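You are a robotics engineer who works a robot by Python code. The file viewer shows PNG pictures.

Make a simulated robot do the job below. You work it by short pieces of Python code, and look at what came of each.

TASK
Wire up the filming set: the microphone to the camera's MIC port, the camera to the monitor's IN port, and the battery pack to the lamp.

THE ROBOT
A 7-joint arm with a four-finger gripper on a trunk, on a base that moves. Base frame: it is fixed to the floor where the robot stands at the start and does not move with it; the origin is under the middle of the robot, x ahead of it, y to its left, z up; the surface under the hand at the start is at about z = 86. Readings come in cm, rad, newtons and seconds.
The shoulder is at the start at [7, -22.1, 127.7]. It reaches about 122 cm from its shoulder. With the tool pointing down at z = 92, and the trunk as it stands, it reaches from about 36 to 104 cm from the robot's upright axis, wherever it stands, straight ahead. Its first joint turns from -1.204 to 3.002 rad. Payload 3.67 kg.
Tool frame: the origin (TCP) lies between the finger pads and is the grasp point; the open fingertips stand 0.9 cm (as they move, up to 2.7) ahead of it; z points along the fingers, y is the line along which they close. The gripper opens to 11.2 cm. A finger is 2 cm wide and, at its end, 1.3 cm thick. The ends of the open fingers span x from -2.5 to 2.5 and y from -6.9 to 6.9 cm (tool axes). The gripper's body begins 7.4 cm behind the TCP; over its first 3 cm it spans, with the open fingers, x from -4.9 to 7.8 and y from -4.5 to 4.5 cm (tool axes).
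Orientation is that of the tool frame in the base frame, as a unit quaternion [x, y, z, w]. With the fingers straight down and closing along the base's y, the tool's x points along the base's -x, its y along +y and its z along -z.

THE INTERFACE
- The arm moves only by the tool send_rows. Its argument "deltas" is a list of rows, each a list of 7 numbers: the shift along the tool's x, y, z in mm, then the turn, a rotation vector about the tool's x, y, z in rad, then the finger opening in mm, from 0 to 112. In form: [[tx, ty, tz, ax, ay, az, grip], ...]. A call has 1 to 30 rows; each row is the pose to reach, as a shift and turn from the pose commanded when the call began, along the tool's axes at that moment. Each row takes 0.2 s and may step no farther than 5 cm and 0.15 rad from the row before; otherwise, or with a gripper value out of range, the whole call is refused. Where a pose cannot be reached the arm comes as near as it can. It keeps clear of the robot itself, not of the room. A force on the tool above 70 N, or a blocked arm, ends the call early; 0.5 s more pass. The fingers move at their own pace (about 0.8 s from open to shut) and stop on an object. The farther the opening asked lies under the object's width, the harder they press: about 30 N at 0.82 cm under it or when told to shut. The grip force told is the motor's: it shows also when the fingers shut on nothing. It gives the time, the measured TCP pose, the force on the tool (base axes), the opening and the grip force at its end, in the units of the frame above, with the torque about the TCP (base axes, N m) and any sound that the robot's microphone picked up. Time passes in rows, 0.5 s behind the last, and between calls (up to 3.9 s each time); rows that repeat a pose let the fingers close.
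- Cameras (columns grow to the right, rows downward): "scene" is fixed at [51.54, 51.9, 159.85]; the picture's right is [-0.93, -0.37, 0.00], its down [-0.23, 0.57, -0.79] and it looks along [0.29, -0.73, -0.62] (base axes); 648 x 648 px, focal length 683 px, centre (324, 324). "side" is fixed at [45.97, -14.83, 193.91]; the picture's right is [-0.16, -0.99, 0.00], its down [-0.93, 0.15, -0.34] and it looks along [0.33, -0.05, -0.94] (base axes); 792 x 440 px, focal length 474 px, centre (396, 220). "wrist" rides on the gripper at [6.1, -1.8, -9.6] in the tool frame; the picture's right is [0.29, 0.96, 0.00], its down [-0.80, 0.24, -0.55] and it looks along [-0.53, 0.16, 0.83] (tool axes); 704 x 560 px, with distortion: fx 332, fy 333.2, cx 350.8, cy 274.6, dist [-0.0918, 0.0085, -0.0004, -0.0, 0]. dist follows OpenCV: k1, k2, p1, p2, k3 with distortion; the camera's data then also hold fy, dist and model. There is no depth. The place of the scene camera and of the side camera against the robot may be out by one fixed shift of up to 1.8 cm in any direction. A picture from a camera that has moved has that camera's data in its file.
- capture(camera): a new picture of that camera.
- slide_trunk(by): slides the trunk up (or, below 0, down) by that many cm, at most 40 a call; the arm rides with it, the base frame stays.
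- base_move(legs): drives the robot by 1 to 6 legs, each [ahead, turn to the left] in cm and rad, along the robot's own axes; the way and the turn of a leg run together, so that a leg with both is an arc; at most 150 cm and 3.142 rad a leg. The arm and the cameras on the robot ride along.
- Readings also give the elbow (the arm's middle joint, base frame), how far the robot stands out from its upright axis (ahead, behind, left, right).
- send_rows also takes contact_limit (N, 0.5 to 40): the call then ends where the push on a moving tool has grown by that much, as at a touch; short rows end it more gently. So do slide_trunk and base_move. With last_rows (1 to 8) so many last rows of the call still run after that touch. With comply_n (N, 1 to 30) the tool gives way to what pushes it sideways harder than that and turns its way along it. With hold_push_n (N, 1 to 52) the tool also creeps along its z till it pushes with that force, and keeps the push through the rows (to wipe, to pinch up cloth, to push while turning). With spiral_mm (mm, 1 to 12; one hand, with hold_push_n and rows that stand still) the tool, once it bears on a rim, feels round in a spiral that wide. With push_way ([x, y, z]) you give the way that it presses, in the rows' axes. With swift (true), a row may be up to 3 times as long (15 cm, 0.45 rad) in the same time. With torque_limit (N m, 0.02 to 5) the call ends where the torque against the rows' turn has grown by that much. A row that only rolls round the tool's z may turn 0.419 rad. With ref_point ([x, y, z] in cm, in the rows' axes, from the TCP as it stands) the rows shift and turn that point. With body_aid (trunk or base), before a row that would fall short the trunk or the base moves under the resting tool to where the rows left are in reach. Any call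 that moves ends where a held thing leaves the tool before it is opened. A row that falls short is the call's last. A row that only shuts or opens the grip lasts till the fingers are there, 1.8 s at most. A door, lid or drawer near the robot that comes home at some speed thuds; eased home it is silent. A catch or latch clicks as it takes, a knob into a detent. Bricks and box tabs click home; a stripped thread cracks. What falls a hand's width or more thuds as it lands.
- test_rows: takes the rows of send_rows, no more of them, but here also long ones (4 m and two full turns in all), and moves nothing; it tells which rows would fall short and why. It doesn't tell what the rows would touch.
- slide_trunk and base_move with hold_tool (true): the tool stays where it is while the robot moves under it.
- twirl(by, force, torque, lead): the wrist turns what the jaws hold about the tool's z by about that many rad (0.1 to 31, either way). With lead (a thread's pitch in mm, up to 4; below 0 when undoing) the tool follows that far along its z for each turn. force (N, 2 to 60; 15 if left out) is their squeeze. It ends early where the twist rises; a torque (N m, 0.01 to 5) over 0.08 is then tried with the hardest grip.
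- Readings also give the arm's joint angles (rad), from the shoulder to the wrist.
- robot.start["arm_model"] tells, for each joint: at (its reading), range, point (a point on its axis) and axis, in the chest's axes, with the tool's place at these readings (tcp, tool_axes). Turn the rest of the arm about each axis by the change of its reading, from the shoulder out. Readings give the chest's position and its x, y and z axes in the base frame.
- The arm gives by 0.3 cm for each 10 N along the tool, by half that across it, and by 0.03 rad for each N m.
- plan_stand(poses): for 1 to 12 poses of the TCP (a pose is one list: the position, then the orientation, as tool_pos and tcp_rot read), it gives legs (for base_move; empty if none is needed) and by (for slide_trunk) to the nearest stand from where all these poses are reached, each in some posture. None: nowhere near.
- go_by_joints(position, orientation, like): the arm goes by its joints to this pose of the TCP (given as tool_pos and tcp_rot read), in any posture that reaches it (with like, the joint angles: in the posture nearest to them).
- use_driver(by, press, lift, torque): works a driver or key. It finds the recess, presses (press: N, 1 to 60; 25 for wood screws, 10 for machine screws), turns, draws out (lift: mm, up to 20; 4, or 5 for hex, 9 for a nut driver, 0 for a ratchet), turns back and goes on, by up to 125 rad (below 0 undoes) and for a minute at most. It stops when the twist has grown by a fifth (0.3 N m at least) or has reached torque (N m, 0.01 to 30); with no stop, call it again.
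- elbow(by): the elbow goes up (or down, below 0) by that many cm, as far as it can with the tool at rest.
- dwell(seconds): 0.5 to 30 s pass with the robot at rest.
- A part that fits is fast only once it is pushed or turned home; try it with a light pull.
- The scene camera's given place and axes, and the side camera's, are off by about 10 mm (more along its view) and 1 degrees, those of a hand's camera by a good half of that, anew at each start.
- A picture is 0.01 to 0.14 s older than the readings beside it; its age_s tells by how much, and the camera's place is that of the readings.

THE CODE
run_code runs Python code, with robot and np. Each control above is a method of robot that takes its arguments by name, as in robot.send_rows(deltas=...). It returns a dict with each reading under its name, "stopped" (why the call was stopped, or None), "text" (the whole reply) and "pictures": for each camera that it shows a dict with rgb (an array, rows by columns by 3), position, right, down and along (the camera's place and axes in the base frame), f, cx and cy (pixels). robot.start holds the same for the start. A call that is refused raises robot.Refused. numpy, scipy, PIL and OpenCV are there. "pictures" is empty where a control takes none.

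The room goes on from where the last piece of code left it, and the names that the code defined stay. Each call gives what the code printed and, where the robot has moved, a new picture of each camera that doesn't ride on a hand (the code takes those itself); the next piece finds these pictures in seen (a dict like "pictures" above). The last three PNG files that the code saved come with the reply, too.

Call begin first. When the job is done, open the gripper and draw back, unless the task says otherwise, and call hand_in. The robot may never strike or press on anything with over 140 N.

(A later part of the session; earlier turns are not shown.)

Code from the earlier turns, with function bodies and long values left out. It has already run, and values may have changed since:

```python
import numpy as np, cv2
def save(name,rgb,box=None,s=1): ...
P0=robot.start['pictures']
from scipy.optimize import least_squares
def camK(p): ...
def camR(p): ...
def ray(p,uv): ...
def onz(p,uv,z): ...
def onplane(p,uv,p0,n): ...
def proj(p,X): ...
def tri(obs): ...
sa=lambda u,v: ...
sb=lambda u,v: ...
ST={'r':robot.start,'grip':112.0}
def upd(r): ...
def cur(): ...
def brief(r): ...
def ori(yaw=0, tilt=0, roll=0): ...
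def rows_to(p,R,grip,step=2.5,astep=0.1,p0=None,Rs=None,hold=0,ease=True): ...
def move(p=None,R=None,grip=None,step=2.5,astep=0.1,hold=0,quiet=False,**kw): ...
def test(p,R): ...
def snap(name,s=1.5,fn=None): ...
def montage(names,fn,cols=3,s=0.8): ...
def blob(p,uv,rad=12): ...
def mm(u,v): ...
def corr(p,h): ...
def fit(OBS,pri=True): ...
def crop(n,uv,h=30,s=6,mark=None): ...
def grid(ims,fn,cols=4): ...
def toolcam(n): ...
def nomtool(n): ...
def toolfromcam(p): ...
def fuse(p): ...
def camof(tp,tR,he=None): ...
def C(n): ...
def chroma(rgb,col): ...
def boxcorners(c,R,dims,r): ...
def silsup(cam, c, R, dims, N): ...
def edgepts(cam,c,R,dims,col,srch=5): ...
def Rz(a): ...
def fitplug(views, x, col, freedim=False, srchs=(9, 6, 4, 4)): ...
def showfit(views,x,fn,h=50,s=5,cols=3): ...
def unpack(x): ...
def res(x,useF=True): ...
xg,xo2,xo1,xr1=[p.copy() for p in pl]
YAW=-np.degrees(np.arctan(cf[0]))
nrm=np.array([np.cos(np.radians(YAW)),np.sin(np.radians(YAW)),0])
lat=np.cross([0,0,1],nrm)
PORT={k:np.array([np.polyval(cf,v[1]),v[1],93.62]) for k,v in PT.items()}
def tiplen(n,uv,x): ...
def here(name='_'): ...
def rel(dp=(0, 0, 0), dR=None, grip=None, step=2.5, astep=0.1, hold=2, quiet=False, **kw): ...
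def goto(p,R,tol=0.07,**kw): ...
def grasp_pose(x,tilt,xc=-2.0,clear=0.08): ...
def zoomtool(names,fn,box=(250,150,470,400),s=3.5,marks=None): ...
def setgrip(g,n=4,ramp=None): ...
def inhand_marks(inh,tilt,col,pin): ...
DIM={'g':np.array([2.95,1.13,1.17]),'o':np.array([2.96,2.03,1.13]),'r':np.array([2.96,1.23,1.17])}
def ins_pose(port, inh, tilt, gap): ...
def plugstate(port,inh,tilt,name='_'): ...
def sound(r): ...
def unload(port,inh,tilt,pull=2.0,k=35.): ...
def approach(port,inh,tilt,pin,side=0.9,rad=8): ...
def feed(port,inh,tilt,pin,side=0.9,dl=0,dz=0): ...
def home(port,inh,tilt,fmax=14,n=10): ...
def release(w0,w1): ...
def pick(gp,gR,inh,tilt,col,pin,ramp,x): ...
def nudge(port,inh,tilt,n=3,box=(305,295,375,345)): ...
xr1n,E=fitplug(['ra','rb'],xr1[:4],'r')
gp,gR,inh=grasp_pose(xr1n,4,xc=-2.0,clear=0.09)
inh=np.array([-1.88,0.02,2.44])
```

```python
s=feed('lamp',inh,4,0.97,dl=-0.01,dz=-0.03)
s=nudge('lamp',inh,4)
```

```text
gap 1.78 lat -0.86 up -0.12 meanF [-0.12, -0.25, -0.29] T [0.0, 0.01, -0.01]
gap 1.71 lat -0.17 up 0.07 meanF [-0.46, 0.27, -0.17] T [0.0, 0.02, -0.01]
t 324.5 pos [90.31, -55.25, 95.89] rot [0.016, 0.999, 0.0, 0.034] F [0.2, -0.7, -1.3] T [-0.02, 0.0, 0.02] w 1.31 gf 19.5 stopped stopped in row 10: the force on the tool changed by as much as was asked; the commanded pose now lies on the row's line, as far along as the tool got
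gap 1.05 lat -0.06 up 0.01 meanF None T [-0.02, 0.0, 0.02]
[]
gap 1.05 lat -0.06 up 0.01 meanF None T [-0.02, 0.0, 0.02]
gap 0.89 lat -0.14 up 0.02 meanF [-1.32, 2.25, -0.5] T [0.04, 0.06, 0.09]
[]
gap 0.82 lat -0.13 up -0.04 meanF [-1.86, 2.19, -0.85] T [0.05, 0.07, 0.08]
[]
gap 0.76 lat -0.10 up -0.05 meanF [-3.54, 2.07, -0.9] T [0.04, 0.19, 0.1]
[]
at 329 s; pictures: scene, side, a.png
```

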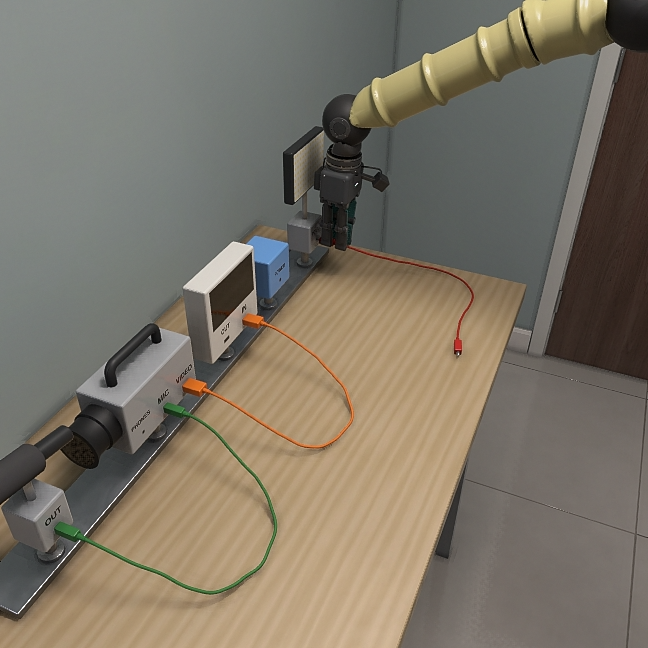

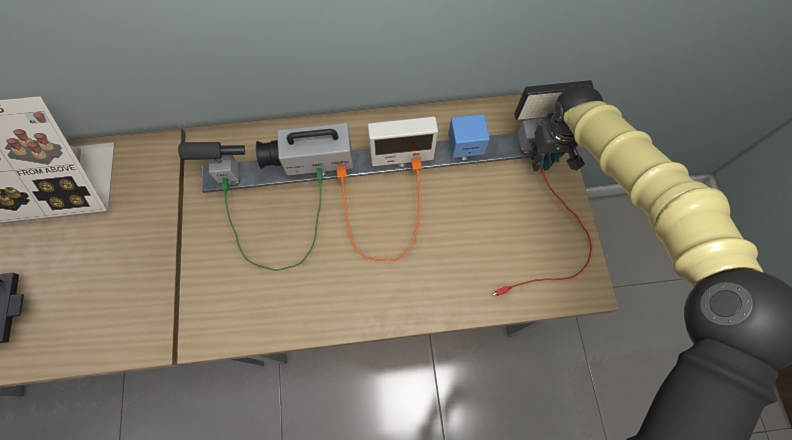

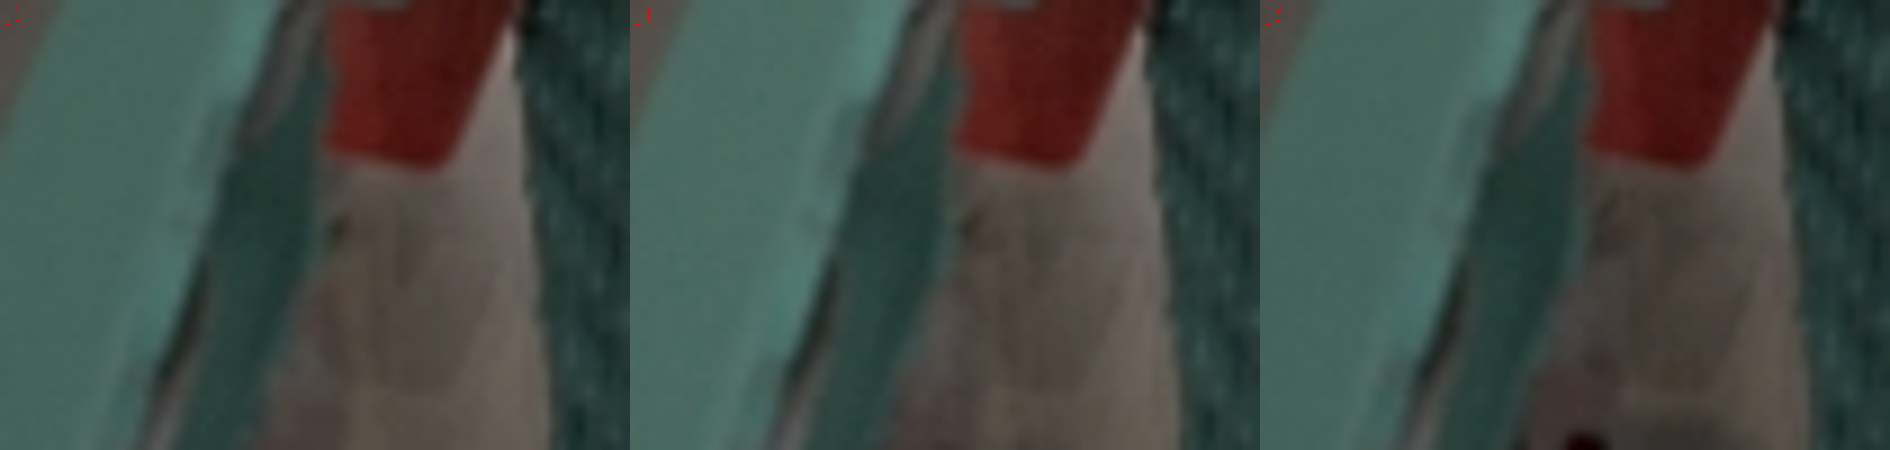

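```python
print(home('lamp',inh,4,fmax=13.5)); brief(ST['r'])
```

```text
gap 0.62 lat -0.11 up 0.04 meanF [-5.3, 0.32, -0.38] T [0.03, 0.16, 0.02]
gap 0.59 lat -0.06 up 0.06 meanF [-8.64, 1.21, -0.57] T [0.06, 0.21, 0.05]
gap 0.38 lat -0.02 up 0.01 meanF [-11.47, 0.95, 0.78] T [0.01, 0.25, 0.03]
gap 0.08 lat -0.11 up -0.02 meanF [-8.81, 1.62, -1.61] T [0.03, 0.31, 0.06]
['heard: snap']
gap 0.01 lat -0.10 up -0.07 meanF [-13.57, 1.79, 0.01] T [0.08, 0.31, 0.03]
True
t 335.4 pos [91.3, -55.37, 95.86] rot [0.018, 0.999, 0.001, 0.028] F [-14.4, 1.6, -0.2] T [0.08, 0.31, 0.03] w 1.31 gf 20.0 stopped None
at 335 s; pictures: scene, side, a.png
```

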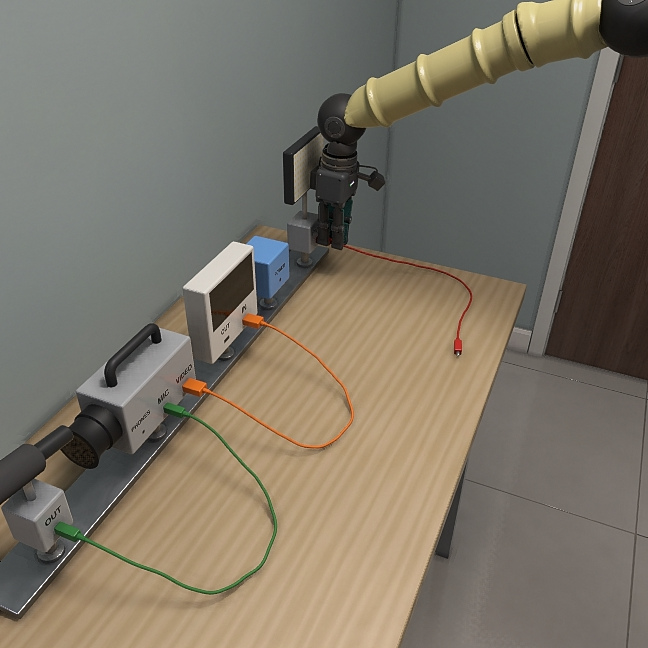

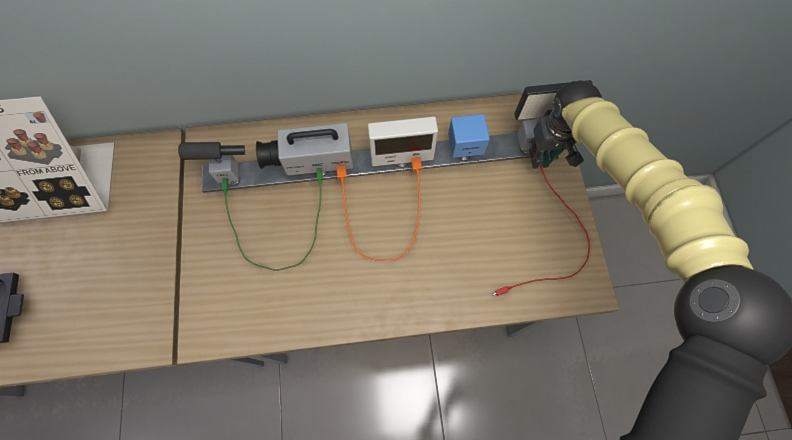

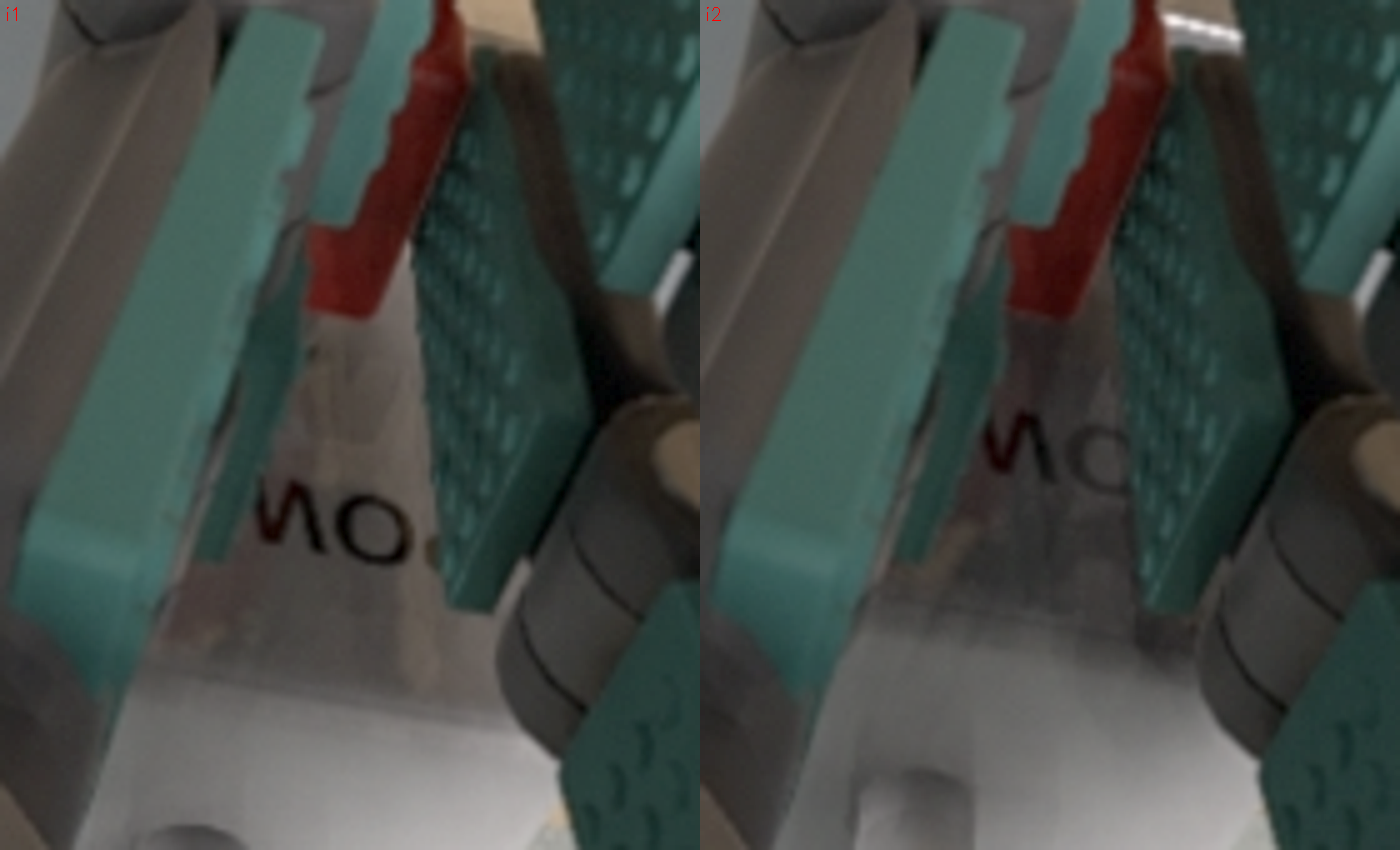

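```python
unload('lamp',inh,4)
release(9,28)
zoomtool(['o1','o2'],'a.png',(270,200,450,420),3.5)
move((74,-48,101),ori(45,0),grip=80,hold=1)
print(test((63,-43,94),ori(105,0)))
move((62.5,-43,94),ori(105,0),hold=3); here('ra')
move((63.5,-42,92),ori(105,4),hold=3); here('rb')
xr2,E=fitplug(['ra','rb'],[63.0,-41.3,86.72,105],'r',srchs=(14,10,6,4,4)); showfit(['ra','rb'],xr2,'b.png',cols=2)
```

```text
gap 0.05 lat -0.09 up -0.05 meanF [-3.25, -0.09, -1.65] T [-0.01, 0.15, 0.02]
gap 0.03 lat -0.13 up -0.04 meanF [-0.69, -0.74, 1.05] T [-0.02, -0.06, -0.02]
gap 0.03 lat -0.13 up -0.05 meanF [0.78, -0.89, -0.12] T [-0.03, -0.07, -0.03]
gap 0.03 lat -0.13 up -0.05 meanF [3.13, -0.43, -0.25] T [0.0, -0.05, -0.02]
gap 0.02 lat -0.13 up -0.05 meanF [2.64, -0.39, -0.6] T [-0.02, -0.1, -0.01]
t 344.6 pos [91.22, -55.42, 95.87] rot [0.017, 0.999, 0.002, 0.034] F [-0.4, 0.1, 0.0] T [0.01, 0.01, 0.01] w 2.76 gf 0.1 stopped None
  meanF [0.45, 0.03, -0.07]
t 346.1 pos [89.68, -55.23, 98.48] rot [0.017, 0.999, 0.002, 0.034] F [0.3, 0.4, -0.6] T [0.01, -0.01, 0.0] w 2.76 gf 0.2 stopped None
t 347.7 pos [85.53, -55.12, 99.9] rot [0.017, 0.999, 0.002, 0.034] F [0.3, -0.1, 0.7] T [0.0, 0.0, 0.02] w 2.76 gf 0.0 stopped None
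t 350.1 pos [74.11, -47.89, 100.98] rot [-0.381, 0.925, 0.0, 0.0] F [0.0, 0.1, -0.1] T [-0.01, 0.02, 0.0] w 7.97 gf 0.0 stopped None
every row is in reach
t 353.0 pos [62.52, -43.04, 93.96] rot [0.793, -0.61, 0.002, 0.005] F [-0.6, -0.6, -0.2] T [0.0, 0.01, 0.03] w 7.97 gf 0.1 stopped None
t 354.3 pos [63.58, -42.05, 92.1] rot [0.793, -0.608, -0.028, -0.025] F [0.5, -0.5, 0.1] T [-0.02, 0.02, -0.02] w 7.97 gf 0.1 stopped None
fit [ 62.665 -41.097  86.715 104.306   2.96    1.23    1.17 ] rms 0.61 [38, 43]
at 354 s; pictures: scene, side, a.png, b.png
```

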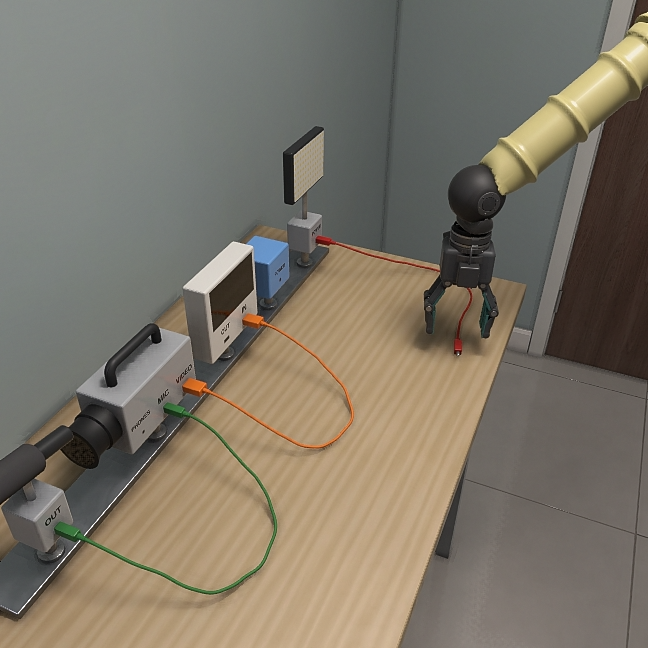

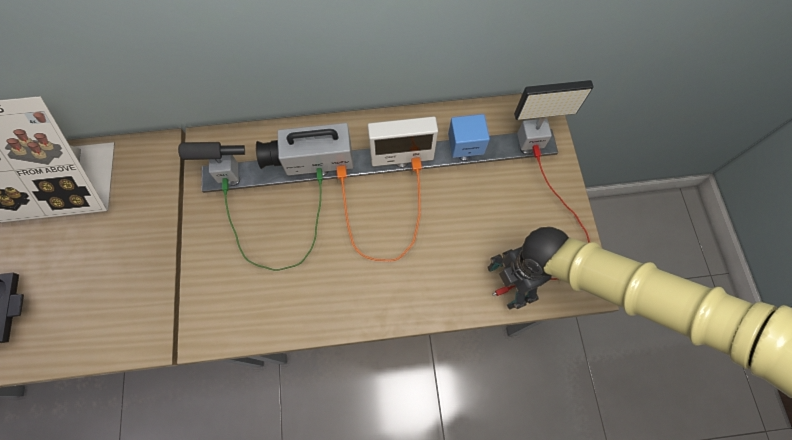

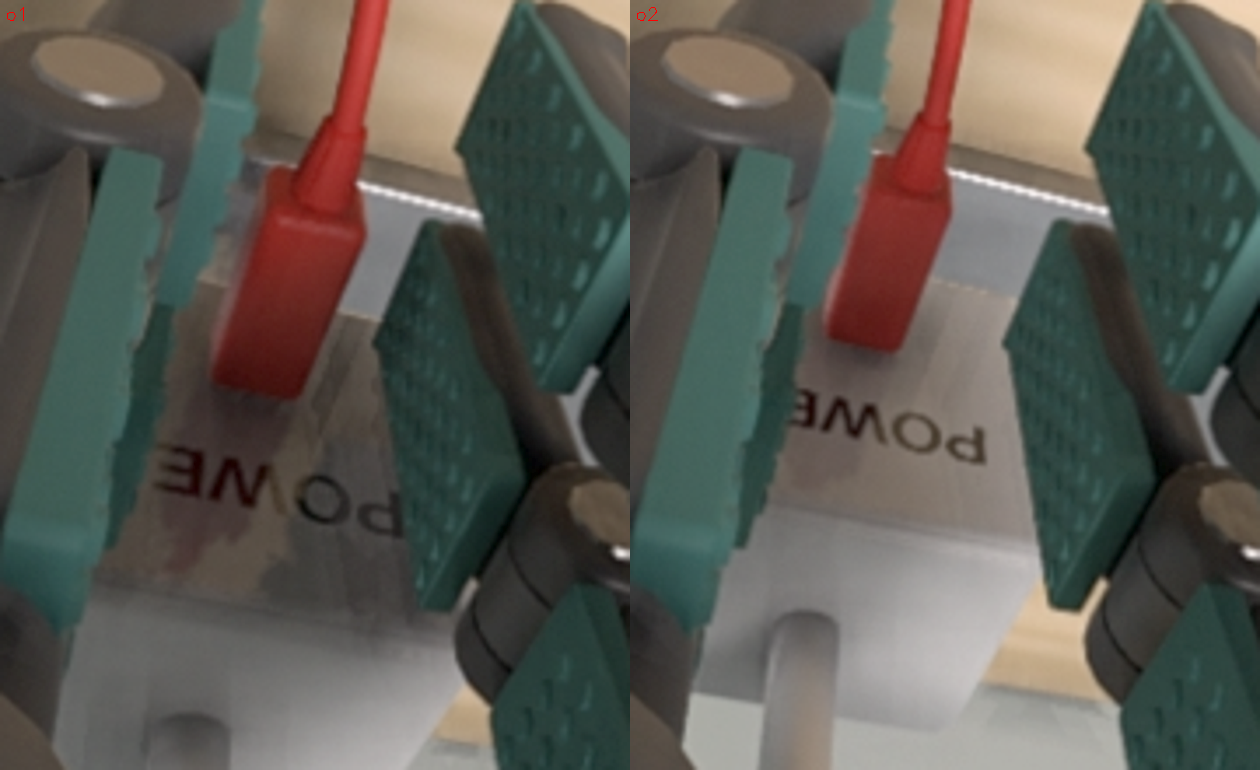

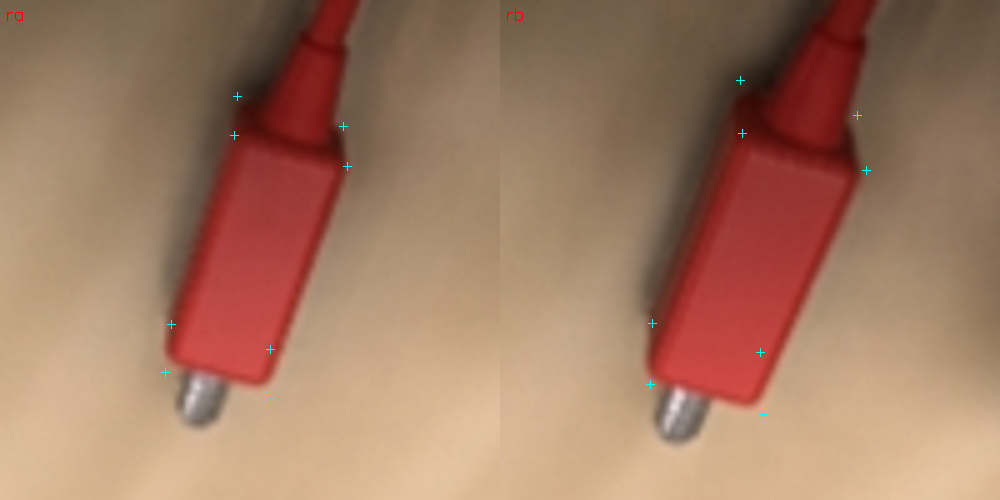

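```python
gp,gR,inh=grasp_pose(xr2,4,xc=-2.0,clear=0.08); print(gp,inh)
goto(gp+[0,0,2],gR,grip=27,step=1)
g=pick(gp,gR,inh,4,'r',0.97,[21,16,12,8],xr2)
```

```text
[ 63.199 -43.191  88.958] [-2.     0.     2.383]
at [ 63.117 -43.147  91.013] err [ 0.082 -0.045 -0.055] [-0.377 -0.215  0.389] F [-0.22, 0.07, 0.51] w 2.63
t 357.7 pos [63.28, -43.27, 89.72] rot [0.787, -0.616, -0.031, -0.023] F [-0.3, -0.7, -0.2] T [0.0, -0.03, 0.0] w 2.63 gf 0.1 stopped None
t 359.3 pos [63.05, -43.23, 88.98] rot [0.787, -0.616, -0.03, -0.024] F [-0.2, 0.3, -0.7] T [0.0, 0.01, -0.06] w 2.63 gf 0.0 stopped None
[ 63.146 -43.242  88.936] [ 63.199 -43.191  88.958]
t 361.7 pos [63.01, -43.22, 88.96] rot [0.787, -0.616, -0.03, -0.021] F [-0.1, 0.0, 2.4] T [-0.01, -0.01, 0.0] w 1.32 gf 30.1 stopped None
  meanF [0.31, -0.04, 0.84]
[ 63.059 -43.188  88.971]
inh from table fit [array([-2.022, -0.051,  2.377]), array([-1.954, -0.129,  2.4  ])]
t 363.2 pos [63.21, -43.15, 91.9] rot [0.787, -0.616, -0.03, -0.021] F [0.2, 0.0, 0.6] T [0.0, -0.03, 0.0] w 1.32 gf 29.6 stopped None
at 363 s; pictures: scene, side, a.png
```

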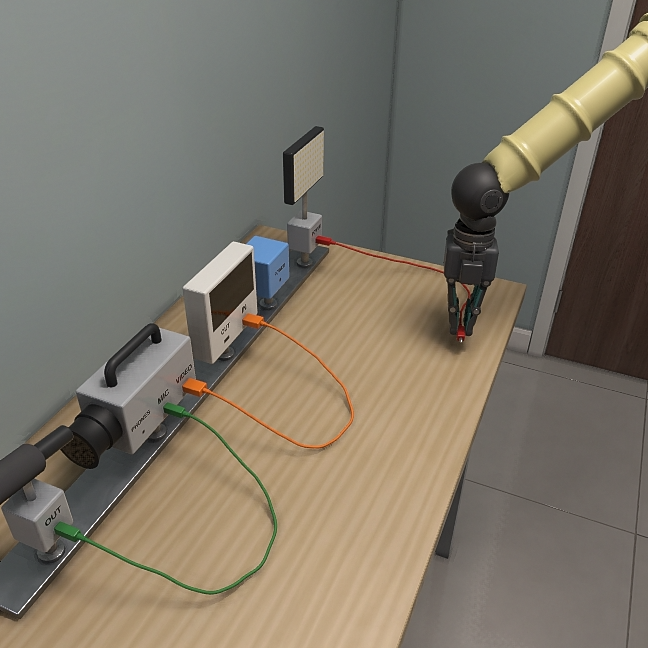

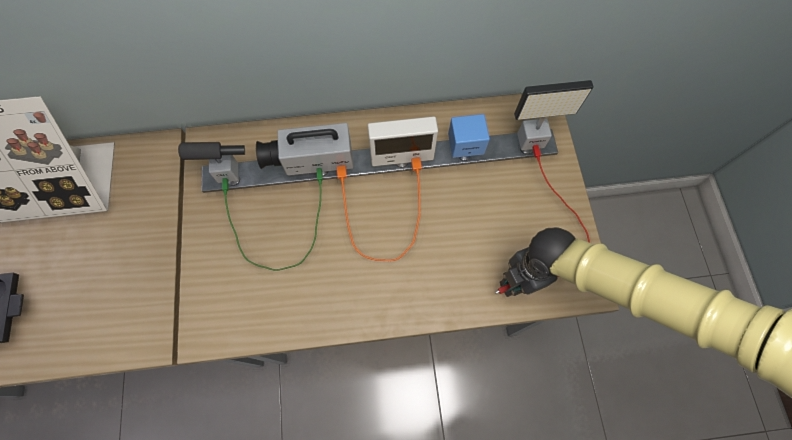

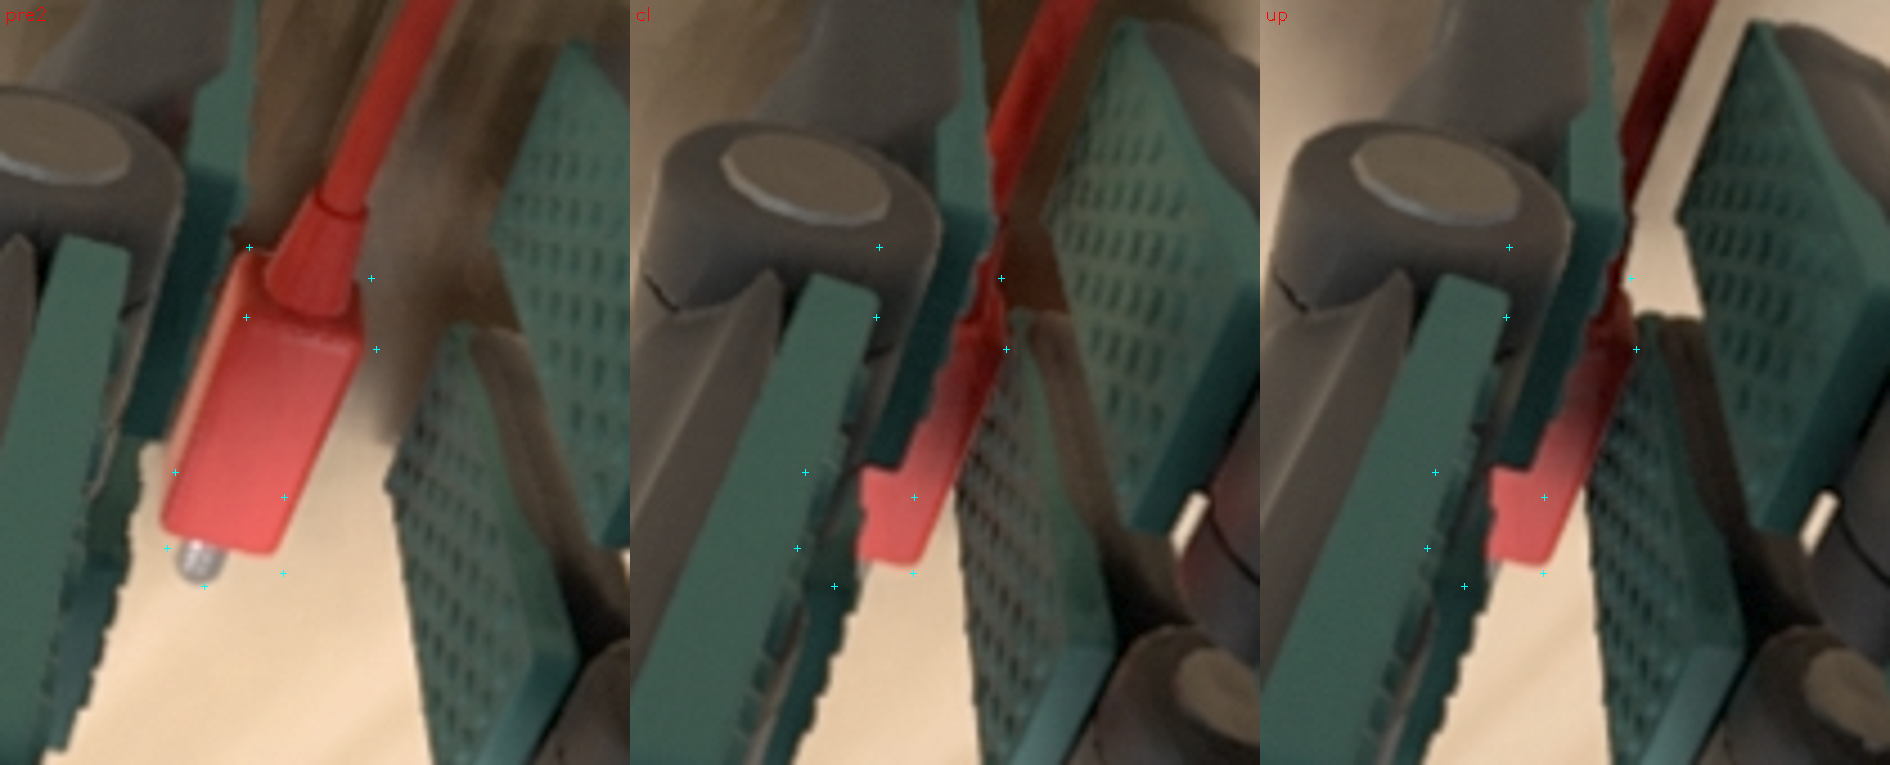

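```python
inh=np.array([-1.96,0.02,2.39])
move((69,-40,96),ori(70,4),step=1.2,astep=0.07)
move((79,-39,96.5),ori(30,4),step=1.2,astep=0.07)
d=approach('batt',inh,4,0.97,side=1.0,rad=9)
```

```text
t 365.5 pos [68.89, -40.09, 96.12] rot [-0.573, 0.819, 0.022, 0.03] F [-0.2, 0.2, -0.3] T [0.02, 0.03, -0.05] w 1.32 gf 29.7 stopped None
t 367.9 pos [79.15, -38.78, 96.59] rot [-0.262, 0.964, 0.007, 0.035] F [0.2, 0.3, 0.3] T [-0.01, -0.03, -0.02] w 1.32 gf 30.2 stopped None
[ 87.834 -39.085  95.867] every row is in reach
t 370.3 pos [87.87, -40.22, 95.57] rot [0.022, 0.999, 0.0, 0.033] F [-0.6, 0.2, -0.6] T [-0.02, 0.0, 0.0] w 1.32 gf 29.9 stopped None
at [ 89.499 -40.262  95.909] err [-0.003  0.116 -0.041] [-0.085 -0.283 -0.016] F [0.09, -0.13, 0.11] w 1.32
[349.922 340.359] (array([347.215, 340.857]), np.float64(101.42121212121205)) [-0.005 -0.145  0.072]
at [ 89.972 -40.214  95.866] err [0.024 0.049 0.002] [ 0.285 -0.111 -0.147] F [-0.53, 0.04, 0.08] w 1.32
[351.333 334.559] (array([350.258, 335.837]), np.float64(97.35238095238094)) [-0.002 -0.055  0.102]
at 375 s; pictures: scene, side, a.png
```

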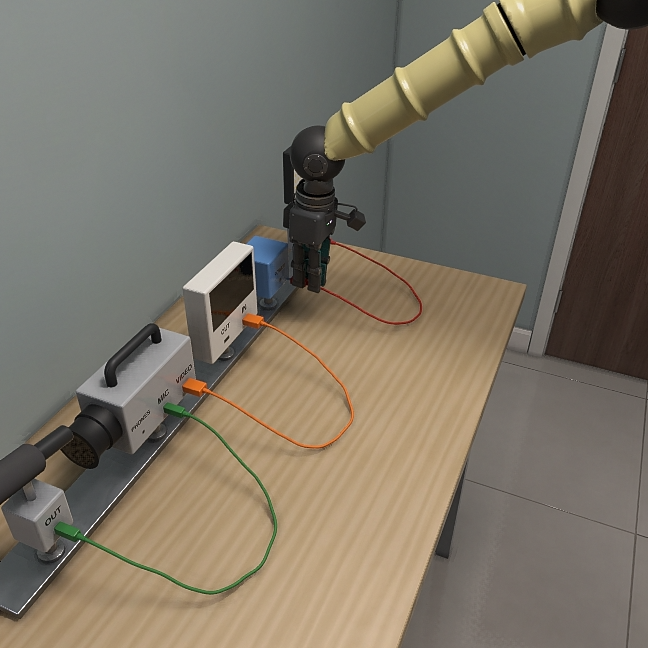

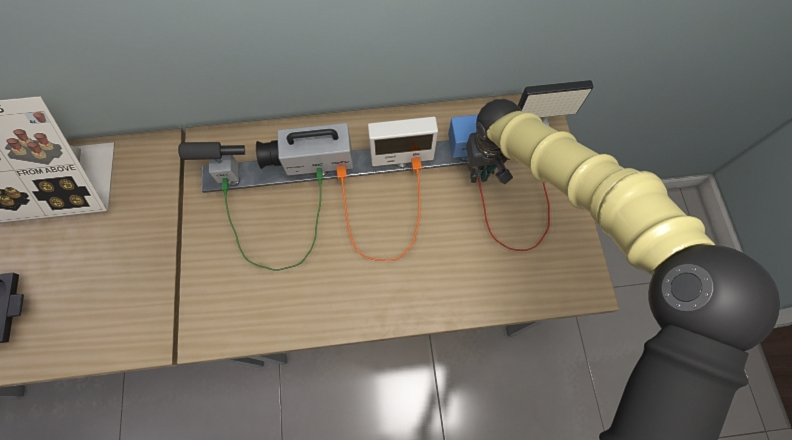

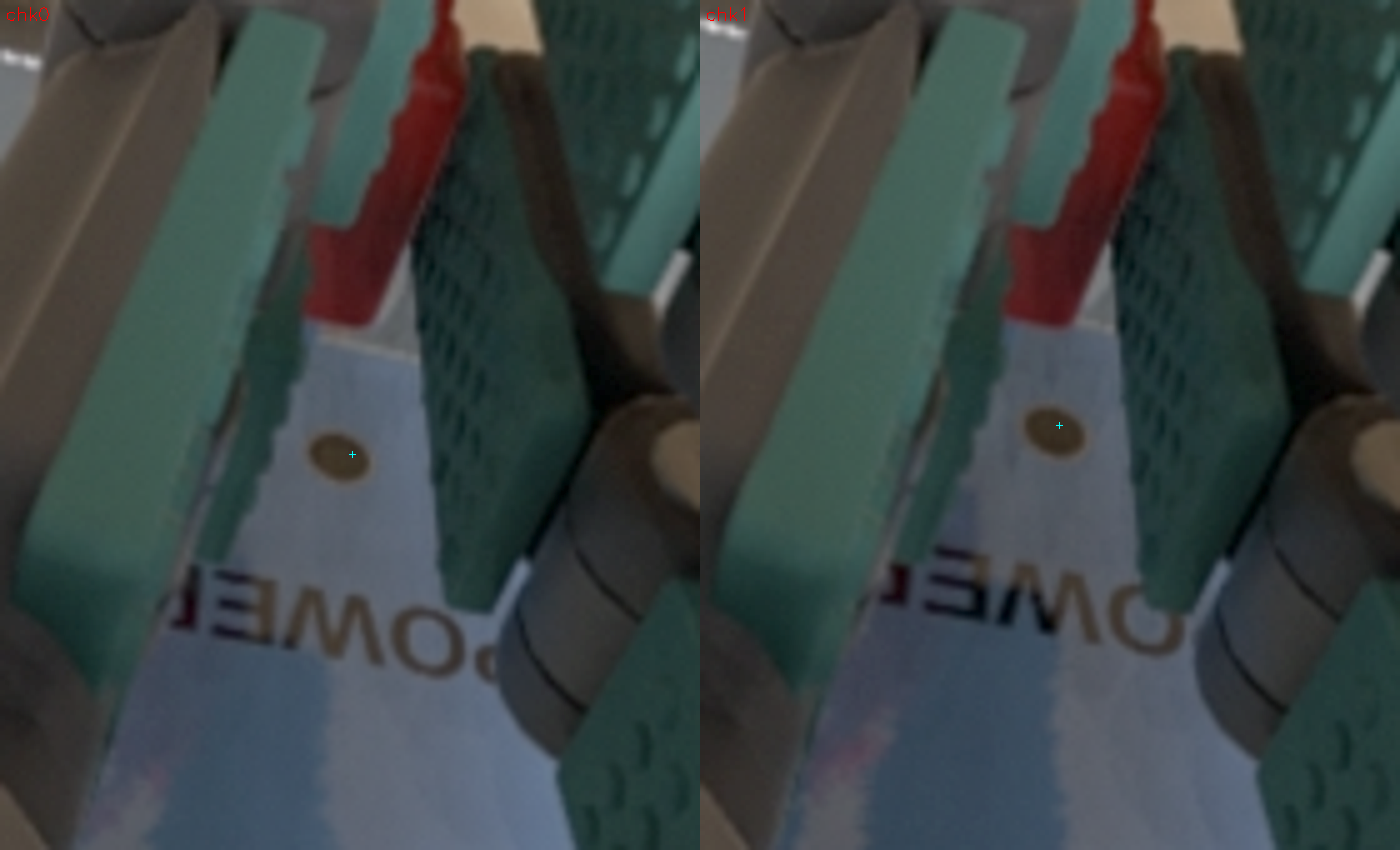

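```python
s=feed('batt',inh,4,0.97,dl=-0.08,dz=0.05)
s=nudge('batt',inh,4)
```

```text
gap 1.80 lat -1.06 up -0.01 meanF [-0.53, 0.04, 0.08] T [0.02, 0.03, 0.03]
gap 1.86 lat -0.15 up -0.00 meanF [-0.26, 0.17, 0.12] T [-0.02, 0.0, -0.07]
t 379.3 pos [90.99, -39.23, 95.88] rot [0.02, 0.999, -0.002, 0.032] F [-1.7, -2.0, -1.4] T [-0.01, 0.05, -0.04] w 1.32 gf 29.4 stopped stopped in row 14: the force on the tool changed by as much as was asked; the commanded pose now lies on the row's line, as far along as the tool got
gap 0.80 lat -0.06 up 0.03 meanF None T [-0.01, 0.05, -0.04]
[]
gap 0.80 lat -0.06 up 0.03 meanF None T [-0.01, 0.05, -0.04]
gap 0.75 lat -0.08 up 0.01 meanF [-3.58, -0.28, -1.25] T [0.01, 0.11, 0.0]
[]
gap 0.77 lat -0.03 up -0.05 meanF [-4.4, -0.53, -0.48] T [0.01, 0.15, -0.03]
[]
gap 0.58 lat -0.04 up 0.08 meanF [-6.99, 0.3, -0.52] T [-0.01, 0.18, 0.0]
[]
at 384 s; pictures: scene, side, a.png
```

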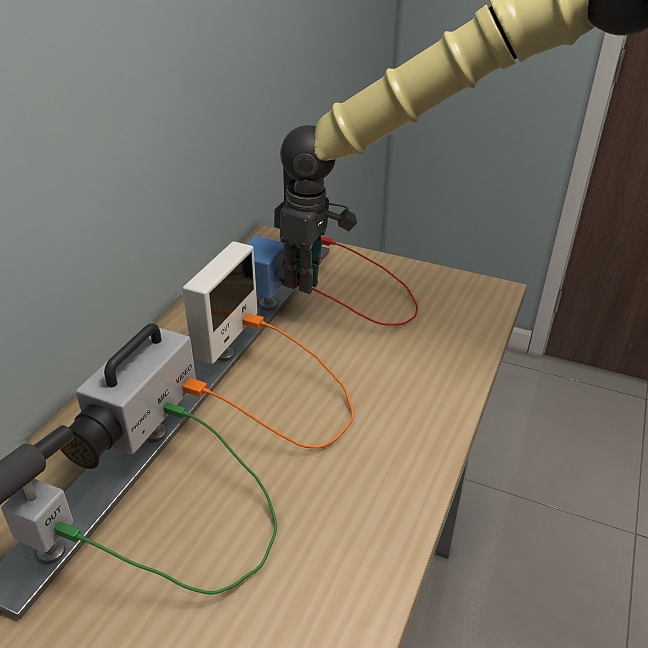

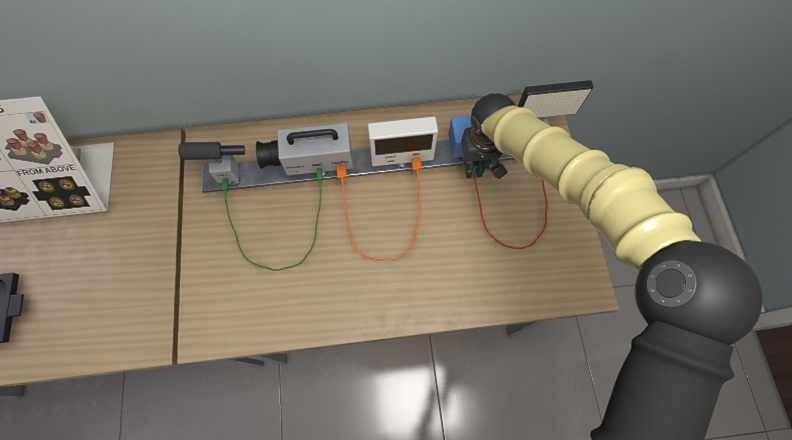

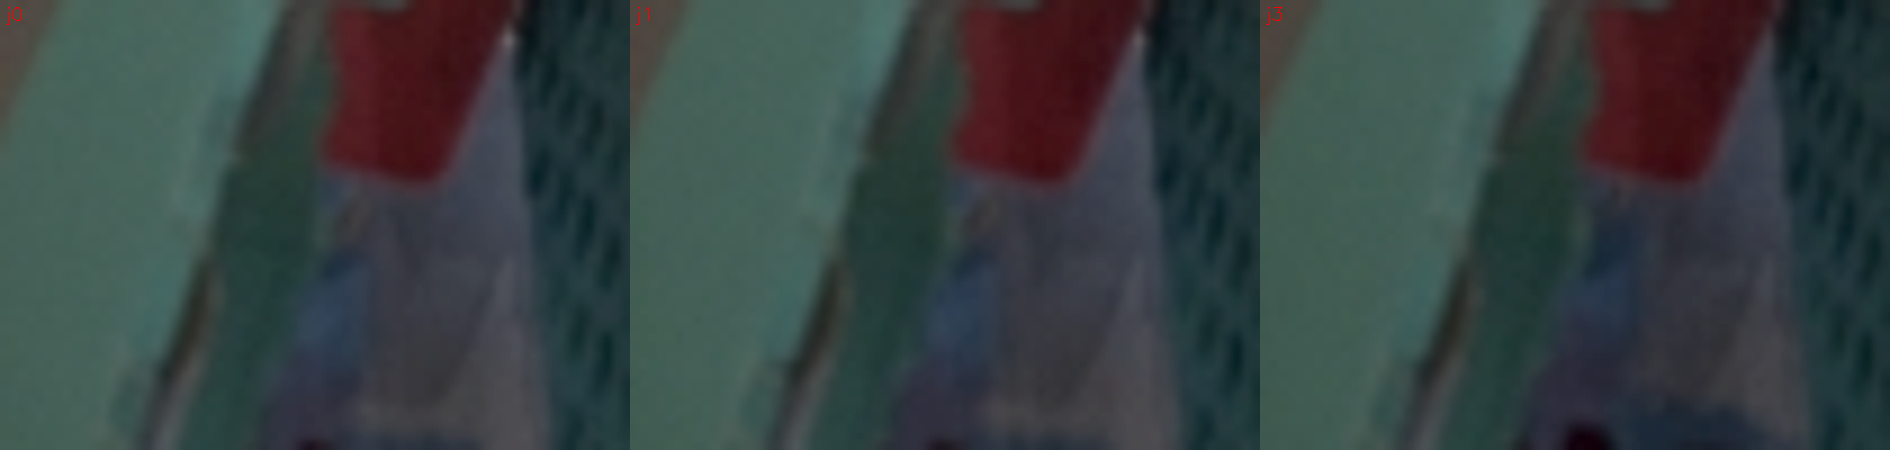

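```python
ok=home('batt',inh,4,fmax=14); print(ok)
if ok:
    unload('batt',inh,4)
    release(9,28)
    zoomtool(['o1','o2'],'b.png',(270,200,450,420),3.5)
```

```text
gap 0.57 lat -0.03 up 0.10 meanF [-9.79, 0.23, -0.25] T [-0.01, 0.27, -0.03]
gap 0.29 lat -0.04 up 0.04 meanF [-9.18, -1.18, -0.29] T [-0.02, 0.19, -0.06]
gap 0.05 lat -0.05 up 0.09 meanF [-9.1, -1.73, 0.27] T [-0.05, 0.21, -0.05]
['heard: snap']
gap -0.02 lat -0.07 up 0.05 meanF [-14.29, 0.23, -0.1] T [0.02, 0.25, 0.01]
True
gap 0.04 lat -0.14 up 0.04 meanF [-5.51, 0.34, -0.59] T [0.0, 0.15, 0.01]
gap 0.02 lat -0.08 up 0.00 meanF [-2.25, 1.42, -1.3] T [0.06, 0.08, 0.03]
gap 0.05 lat -0.09 up -0.02 meanF [-0.07, -0.18, -1.13] T [0.01, 0.04, -0.01]
gap 0.05 lat -0.08 up -0.02 meanF [2.8, 0.02, -1.52] T [0.0, 0.01, -0.02]
gap 0.09 lat -0.04 up -0.06 meanF [2.54, 0.16, -1.24] T [-0.01, -0.02, 0.01]
t 398.0 pos [91.72, -39.24, 95.9] rot [0.02, 0.999, -0.001, 0.037] F [0.4, 0.8, -0.4] T [0.01, -0.01, 0.06] w 2.77 gf 0.2 stopped None
  meanF [0.45, 0.03, -0.29]
t 399.5 pos [90.06, -39.2, 98.3] rot [0.02, 0.999, -0.001, 0.038] F [0.9, 0.3, 0.4] T [0.03, 0.04, 0.0] w 2.77 gf 0.0 stopped None
t 400.9 pos [86.05, -39.08, 99.97] rot [0.02, 0.999, -0.001, 0.037] F [-0.2, 0.6, -0.1] T [0.0, -0.04, -0.02] w 2.77 gf 0.1 stopped None
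at 401 s; pictures: scene, side, a.png, b.png
```

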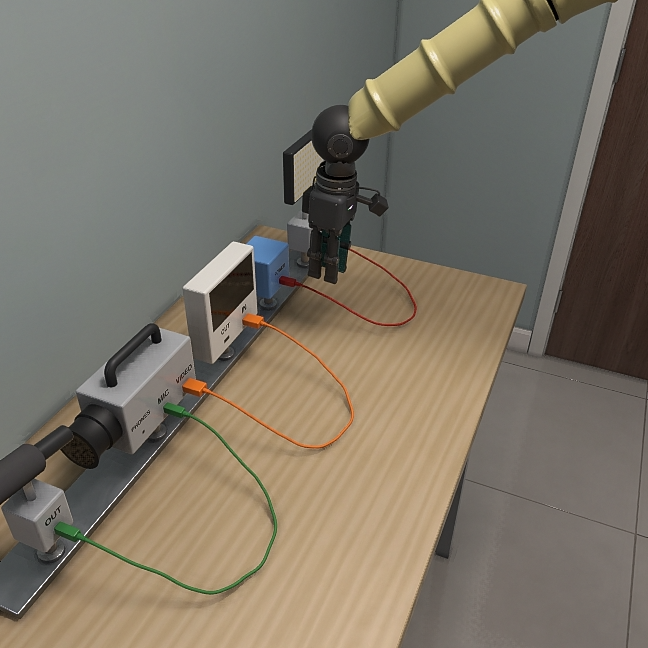

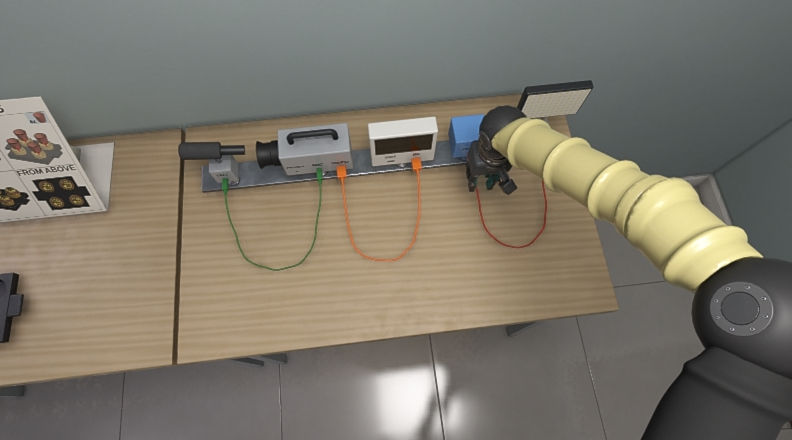

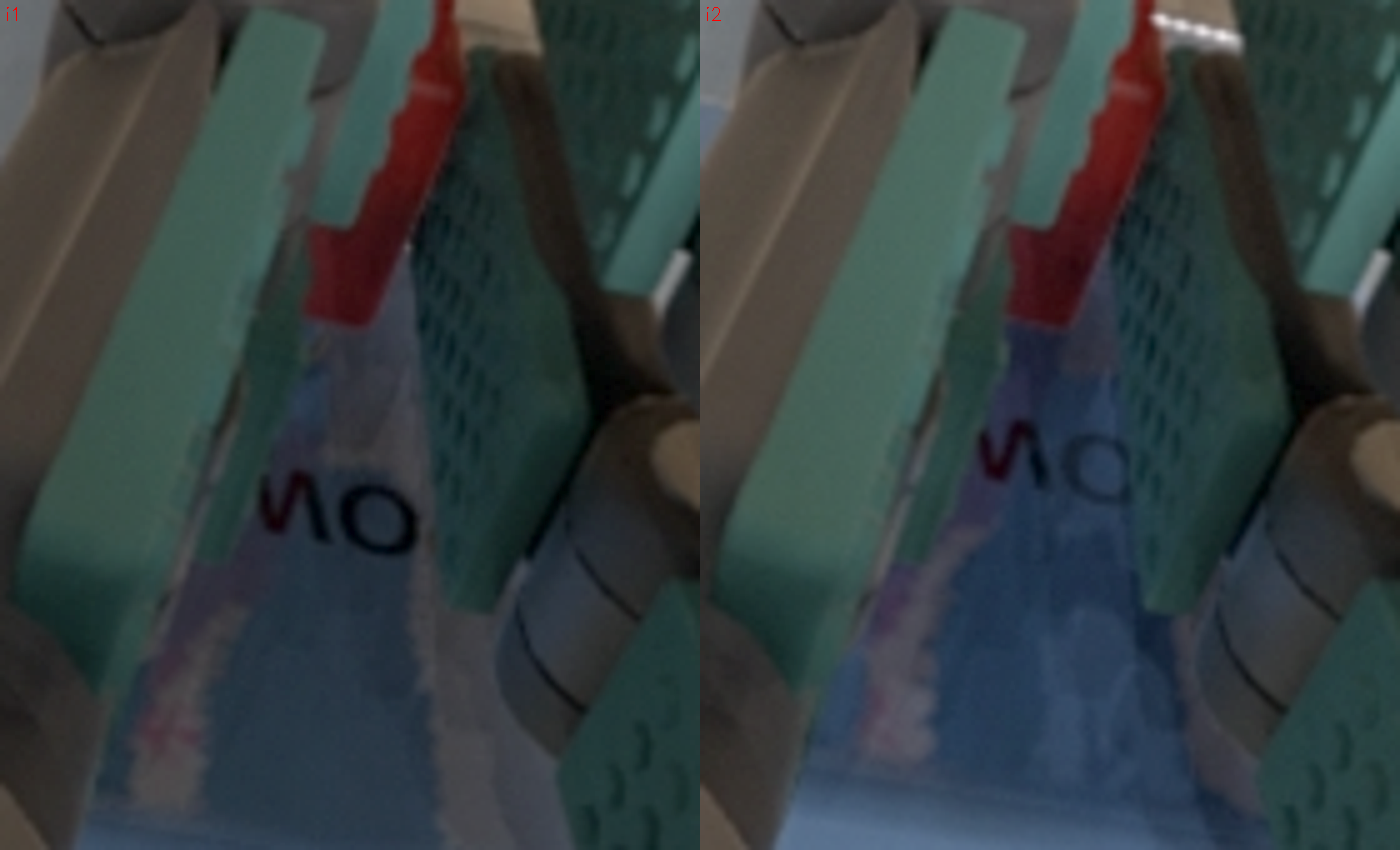

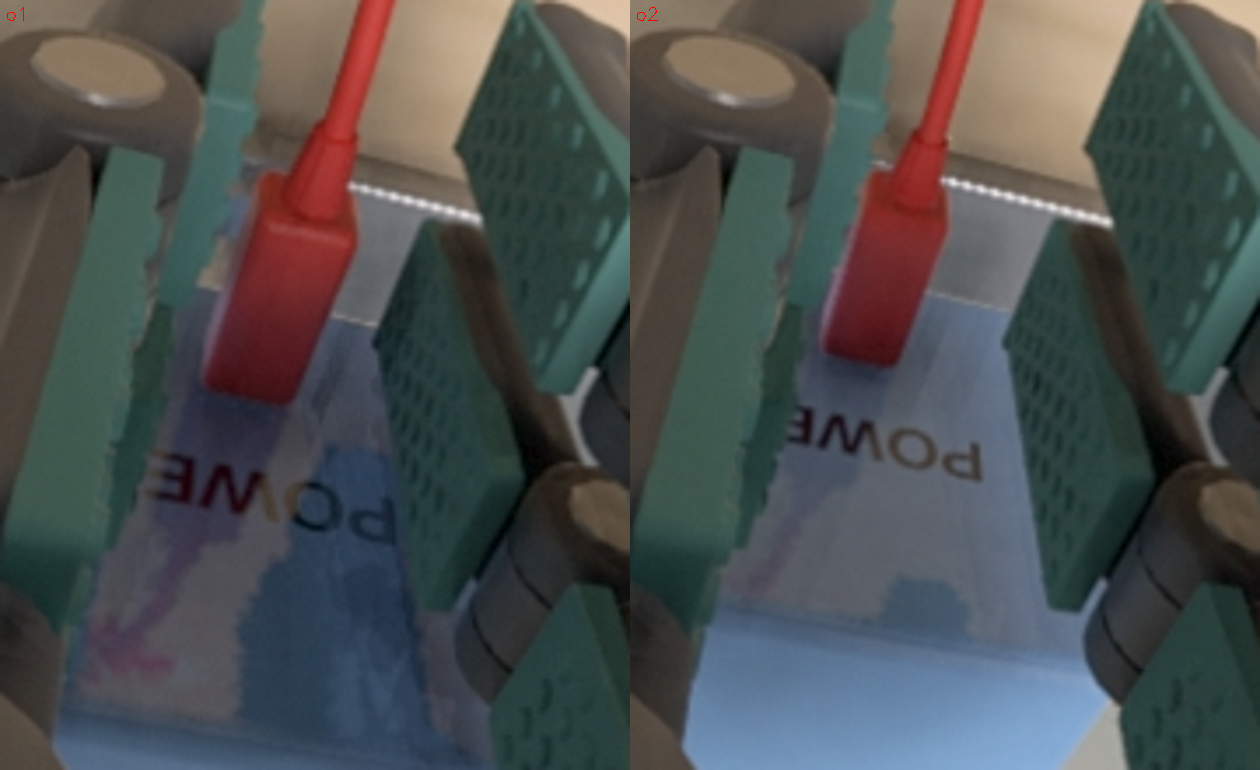

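```python
move((84,-42,101),ori(0,5),grip=112,hold=1,quiet=True)
chk=[('lamp','r'),('batt','r'),('monIN','o'),('VIDEO','o'),('MIC','g'),('micOUT','g')]
ims=[]
for k,col in chk:
    P=PORT[k]; R=ori(35,10); p=P+np.array([-9.5,-5.5,6.5])
    t=test(p,R)
    if 'every row' not in t: print(k,t); continue
    move(p,R,hold=3,quiet=True); n='f_'+k; here(n); cam=C(n); c0=P-nrm*1.48
    for sr in (5,4):
        e=edgepts(cam,c0,Rz(YAW),DIM[col],col,sr)
    f=lambda y:(e[:,:2]*e[:,2:]).sum(1)-silsup(cam,c0-nrm*y[0]+lat*y[1],Rz(YAW),DIM[col],e[:,2:])
    s=least_squares(f,[0,0],loss='soft_l1'); print(k,'gap,lat',s.x,len(e))
    ims.append(crop(n,proj(cam,c0),45,6))
grid(ims,'a.png',3)
move((72,0,112),ori(0,5),quiet=True)
move((57.2,-40.2,123),ori(0,0),hold=2)
r=upd(robot.dwell(seconds=3)); print(sound(r))
sc=robot.capture(camera='scene')['pictures']['scene']
save('b.png',np.hstack([P0['scene']['rgb'][100:640,:480],sc['rgb'][100:640,:480]]),None,1.9)
```

```text
lamp gap,lat [ 0.074 -0.018] 32
batt gap,lat [ 0.031 -0.1  ] 34
monIN gap,lat [0.059 0.028] 37
VIDEO gap,lat [ 0.071 -0.126] 38
MIC gap,lat [ 0.012 -0.05 ] 31
micOUT gap,lat [ 0.084 -0.205] 23
t 423.7 pos [57.43, -39.91, 123.23] rot [-0.003, 1.0, 0.002, -0.002] F [0.0, 0.3, -0.8] T [0.02, 0.01, 0.03] w 11.17 gf 0.1 stopped None
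[]
at 427 s; pictures: scene, side, a.png, b.png
```

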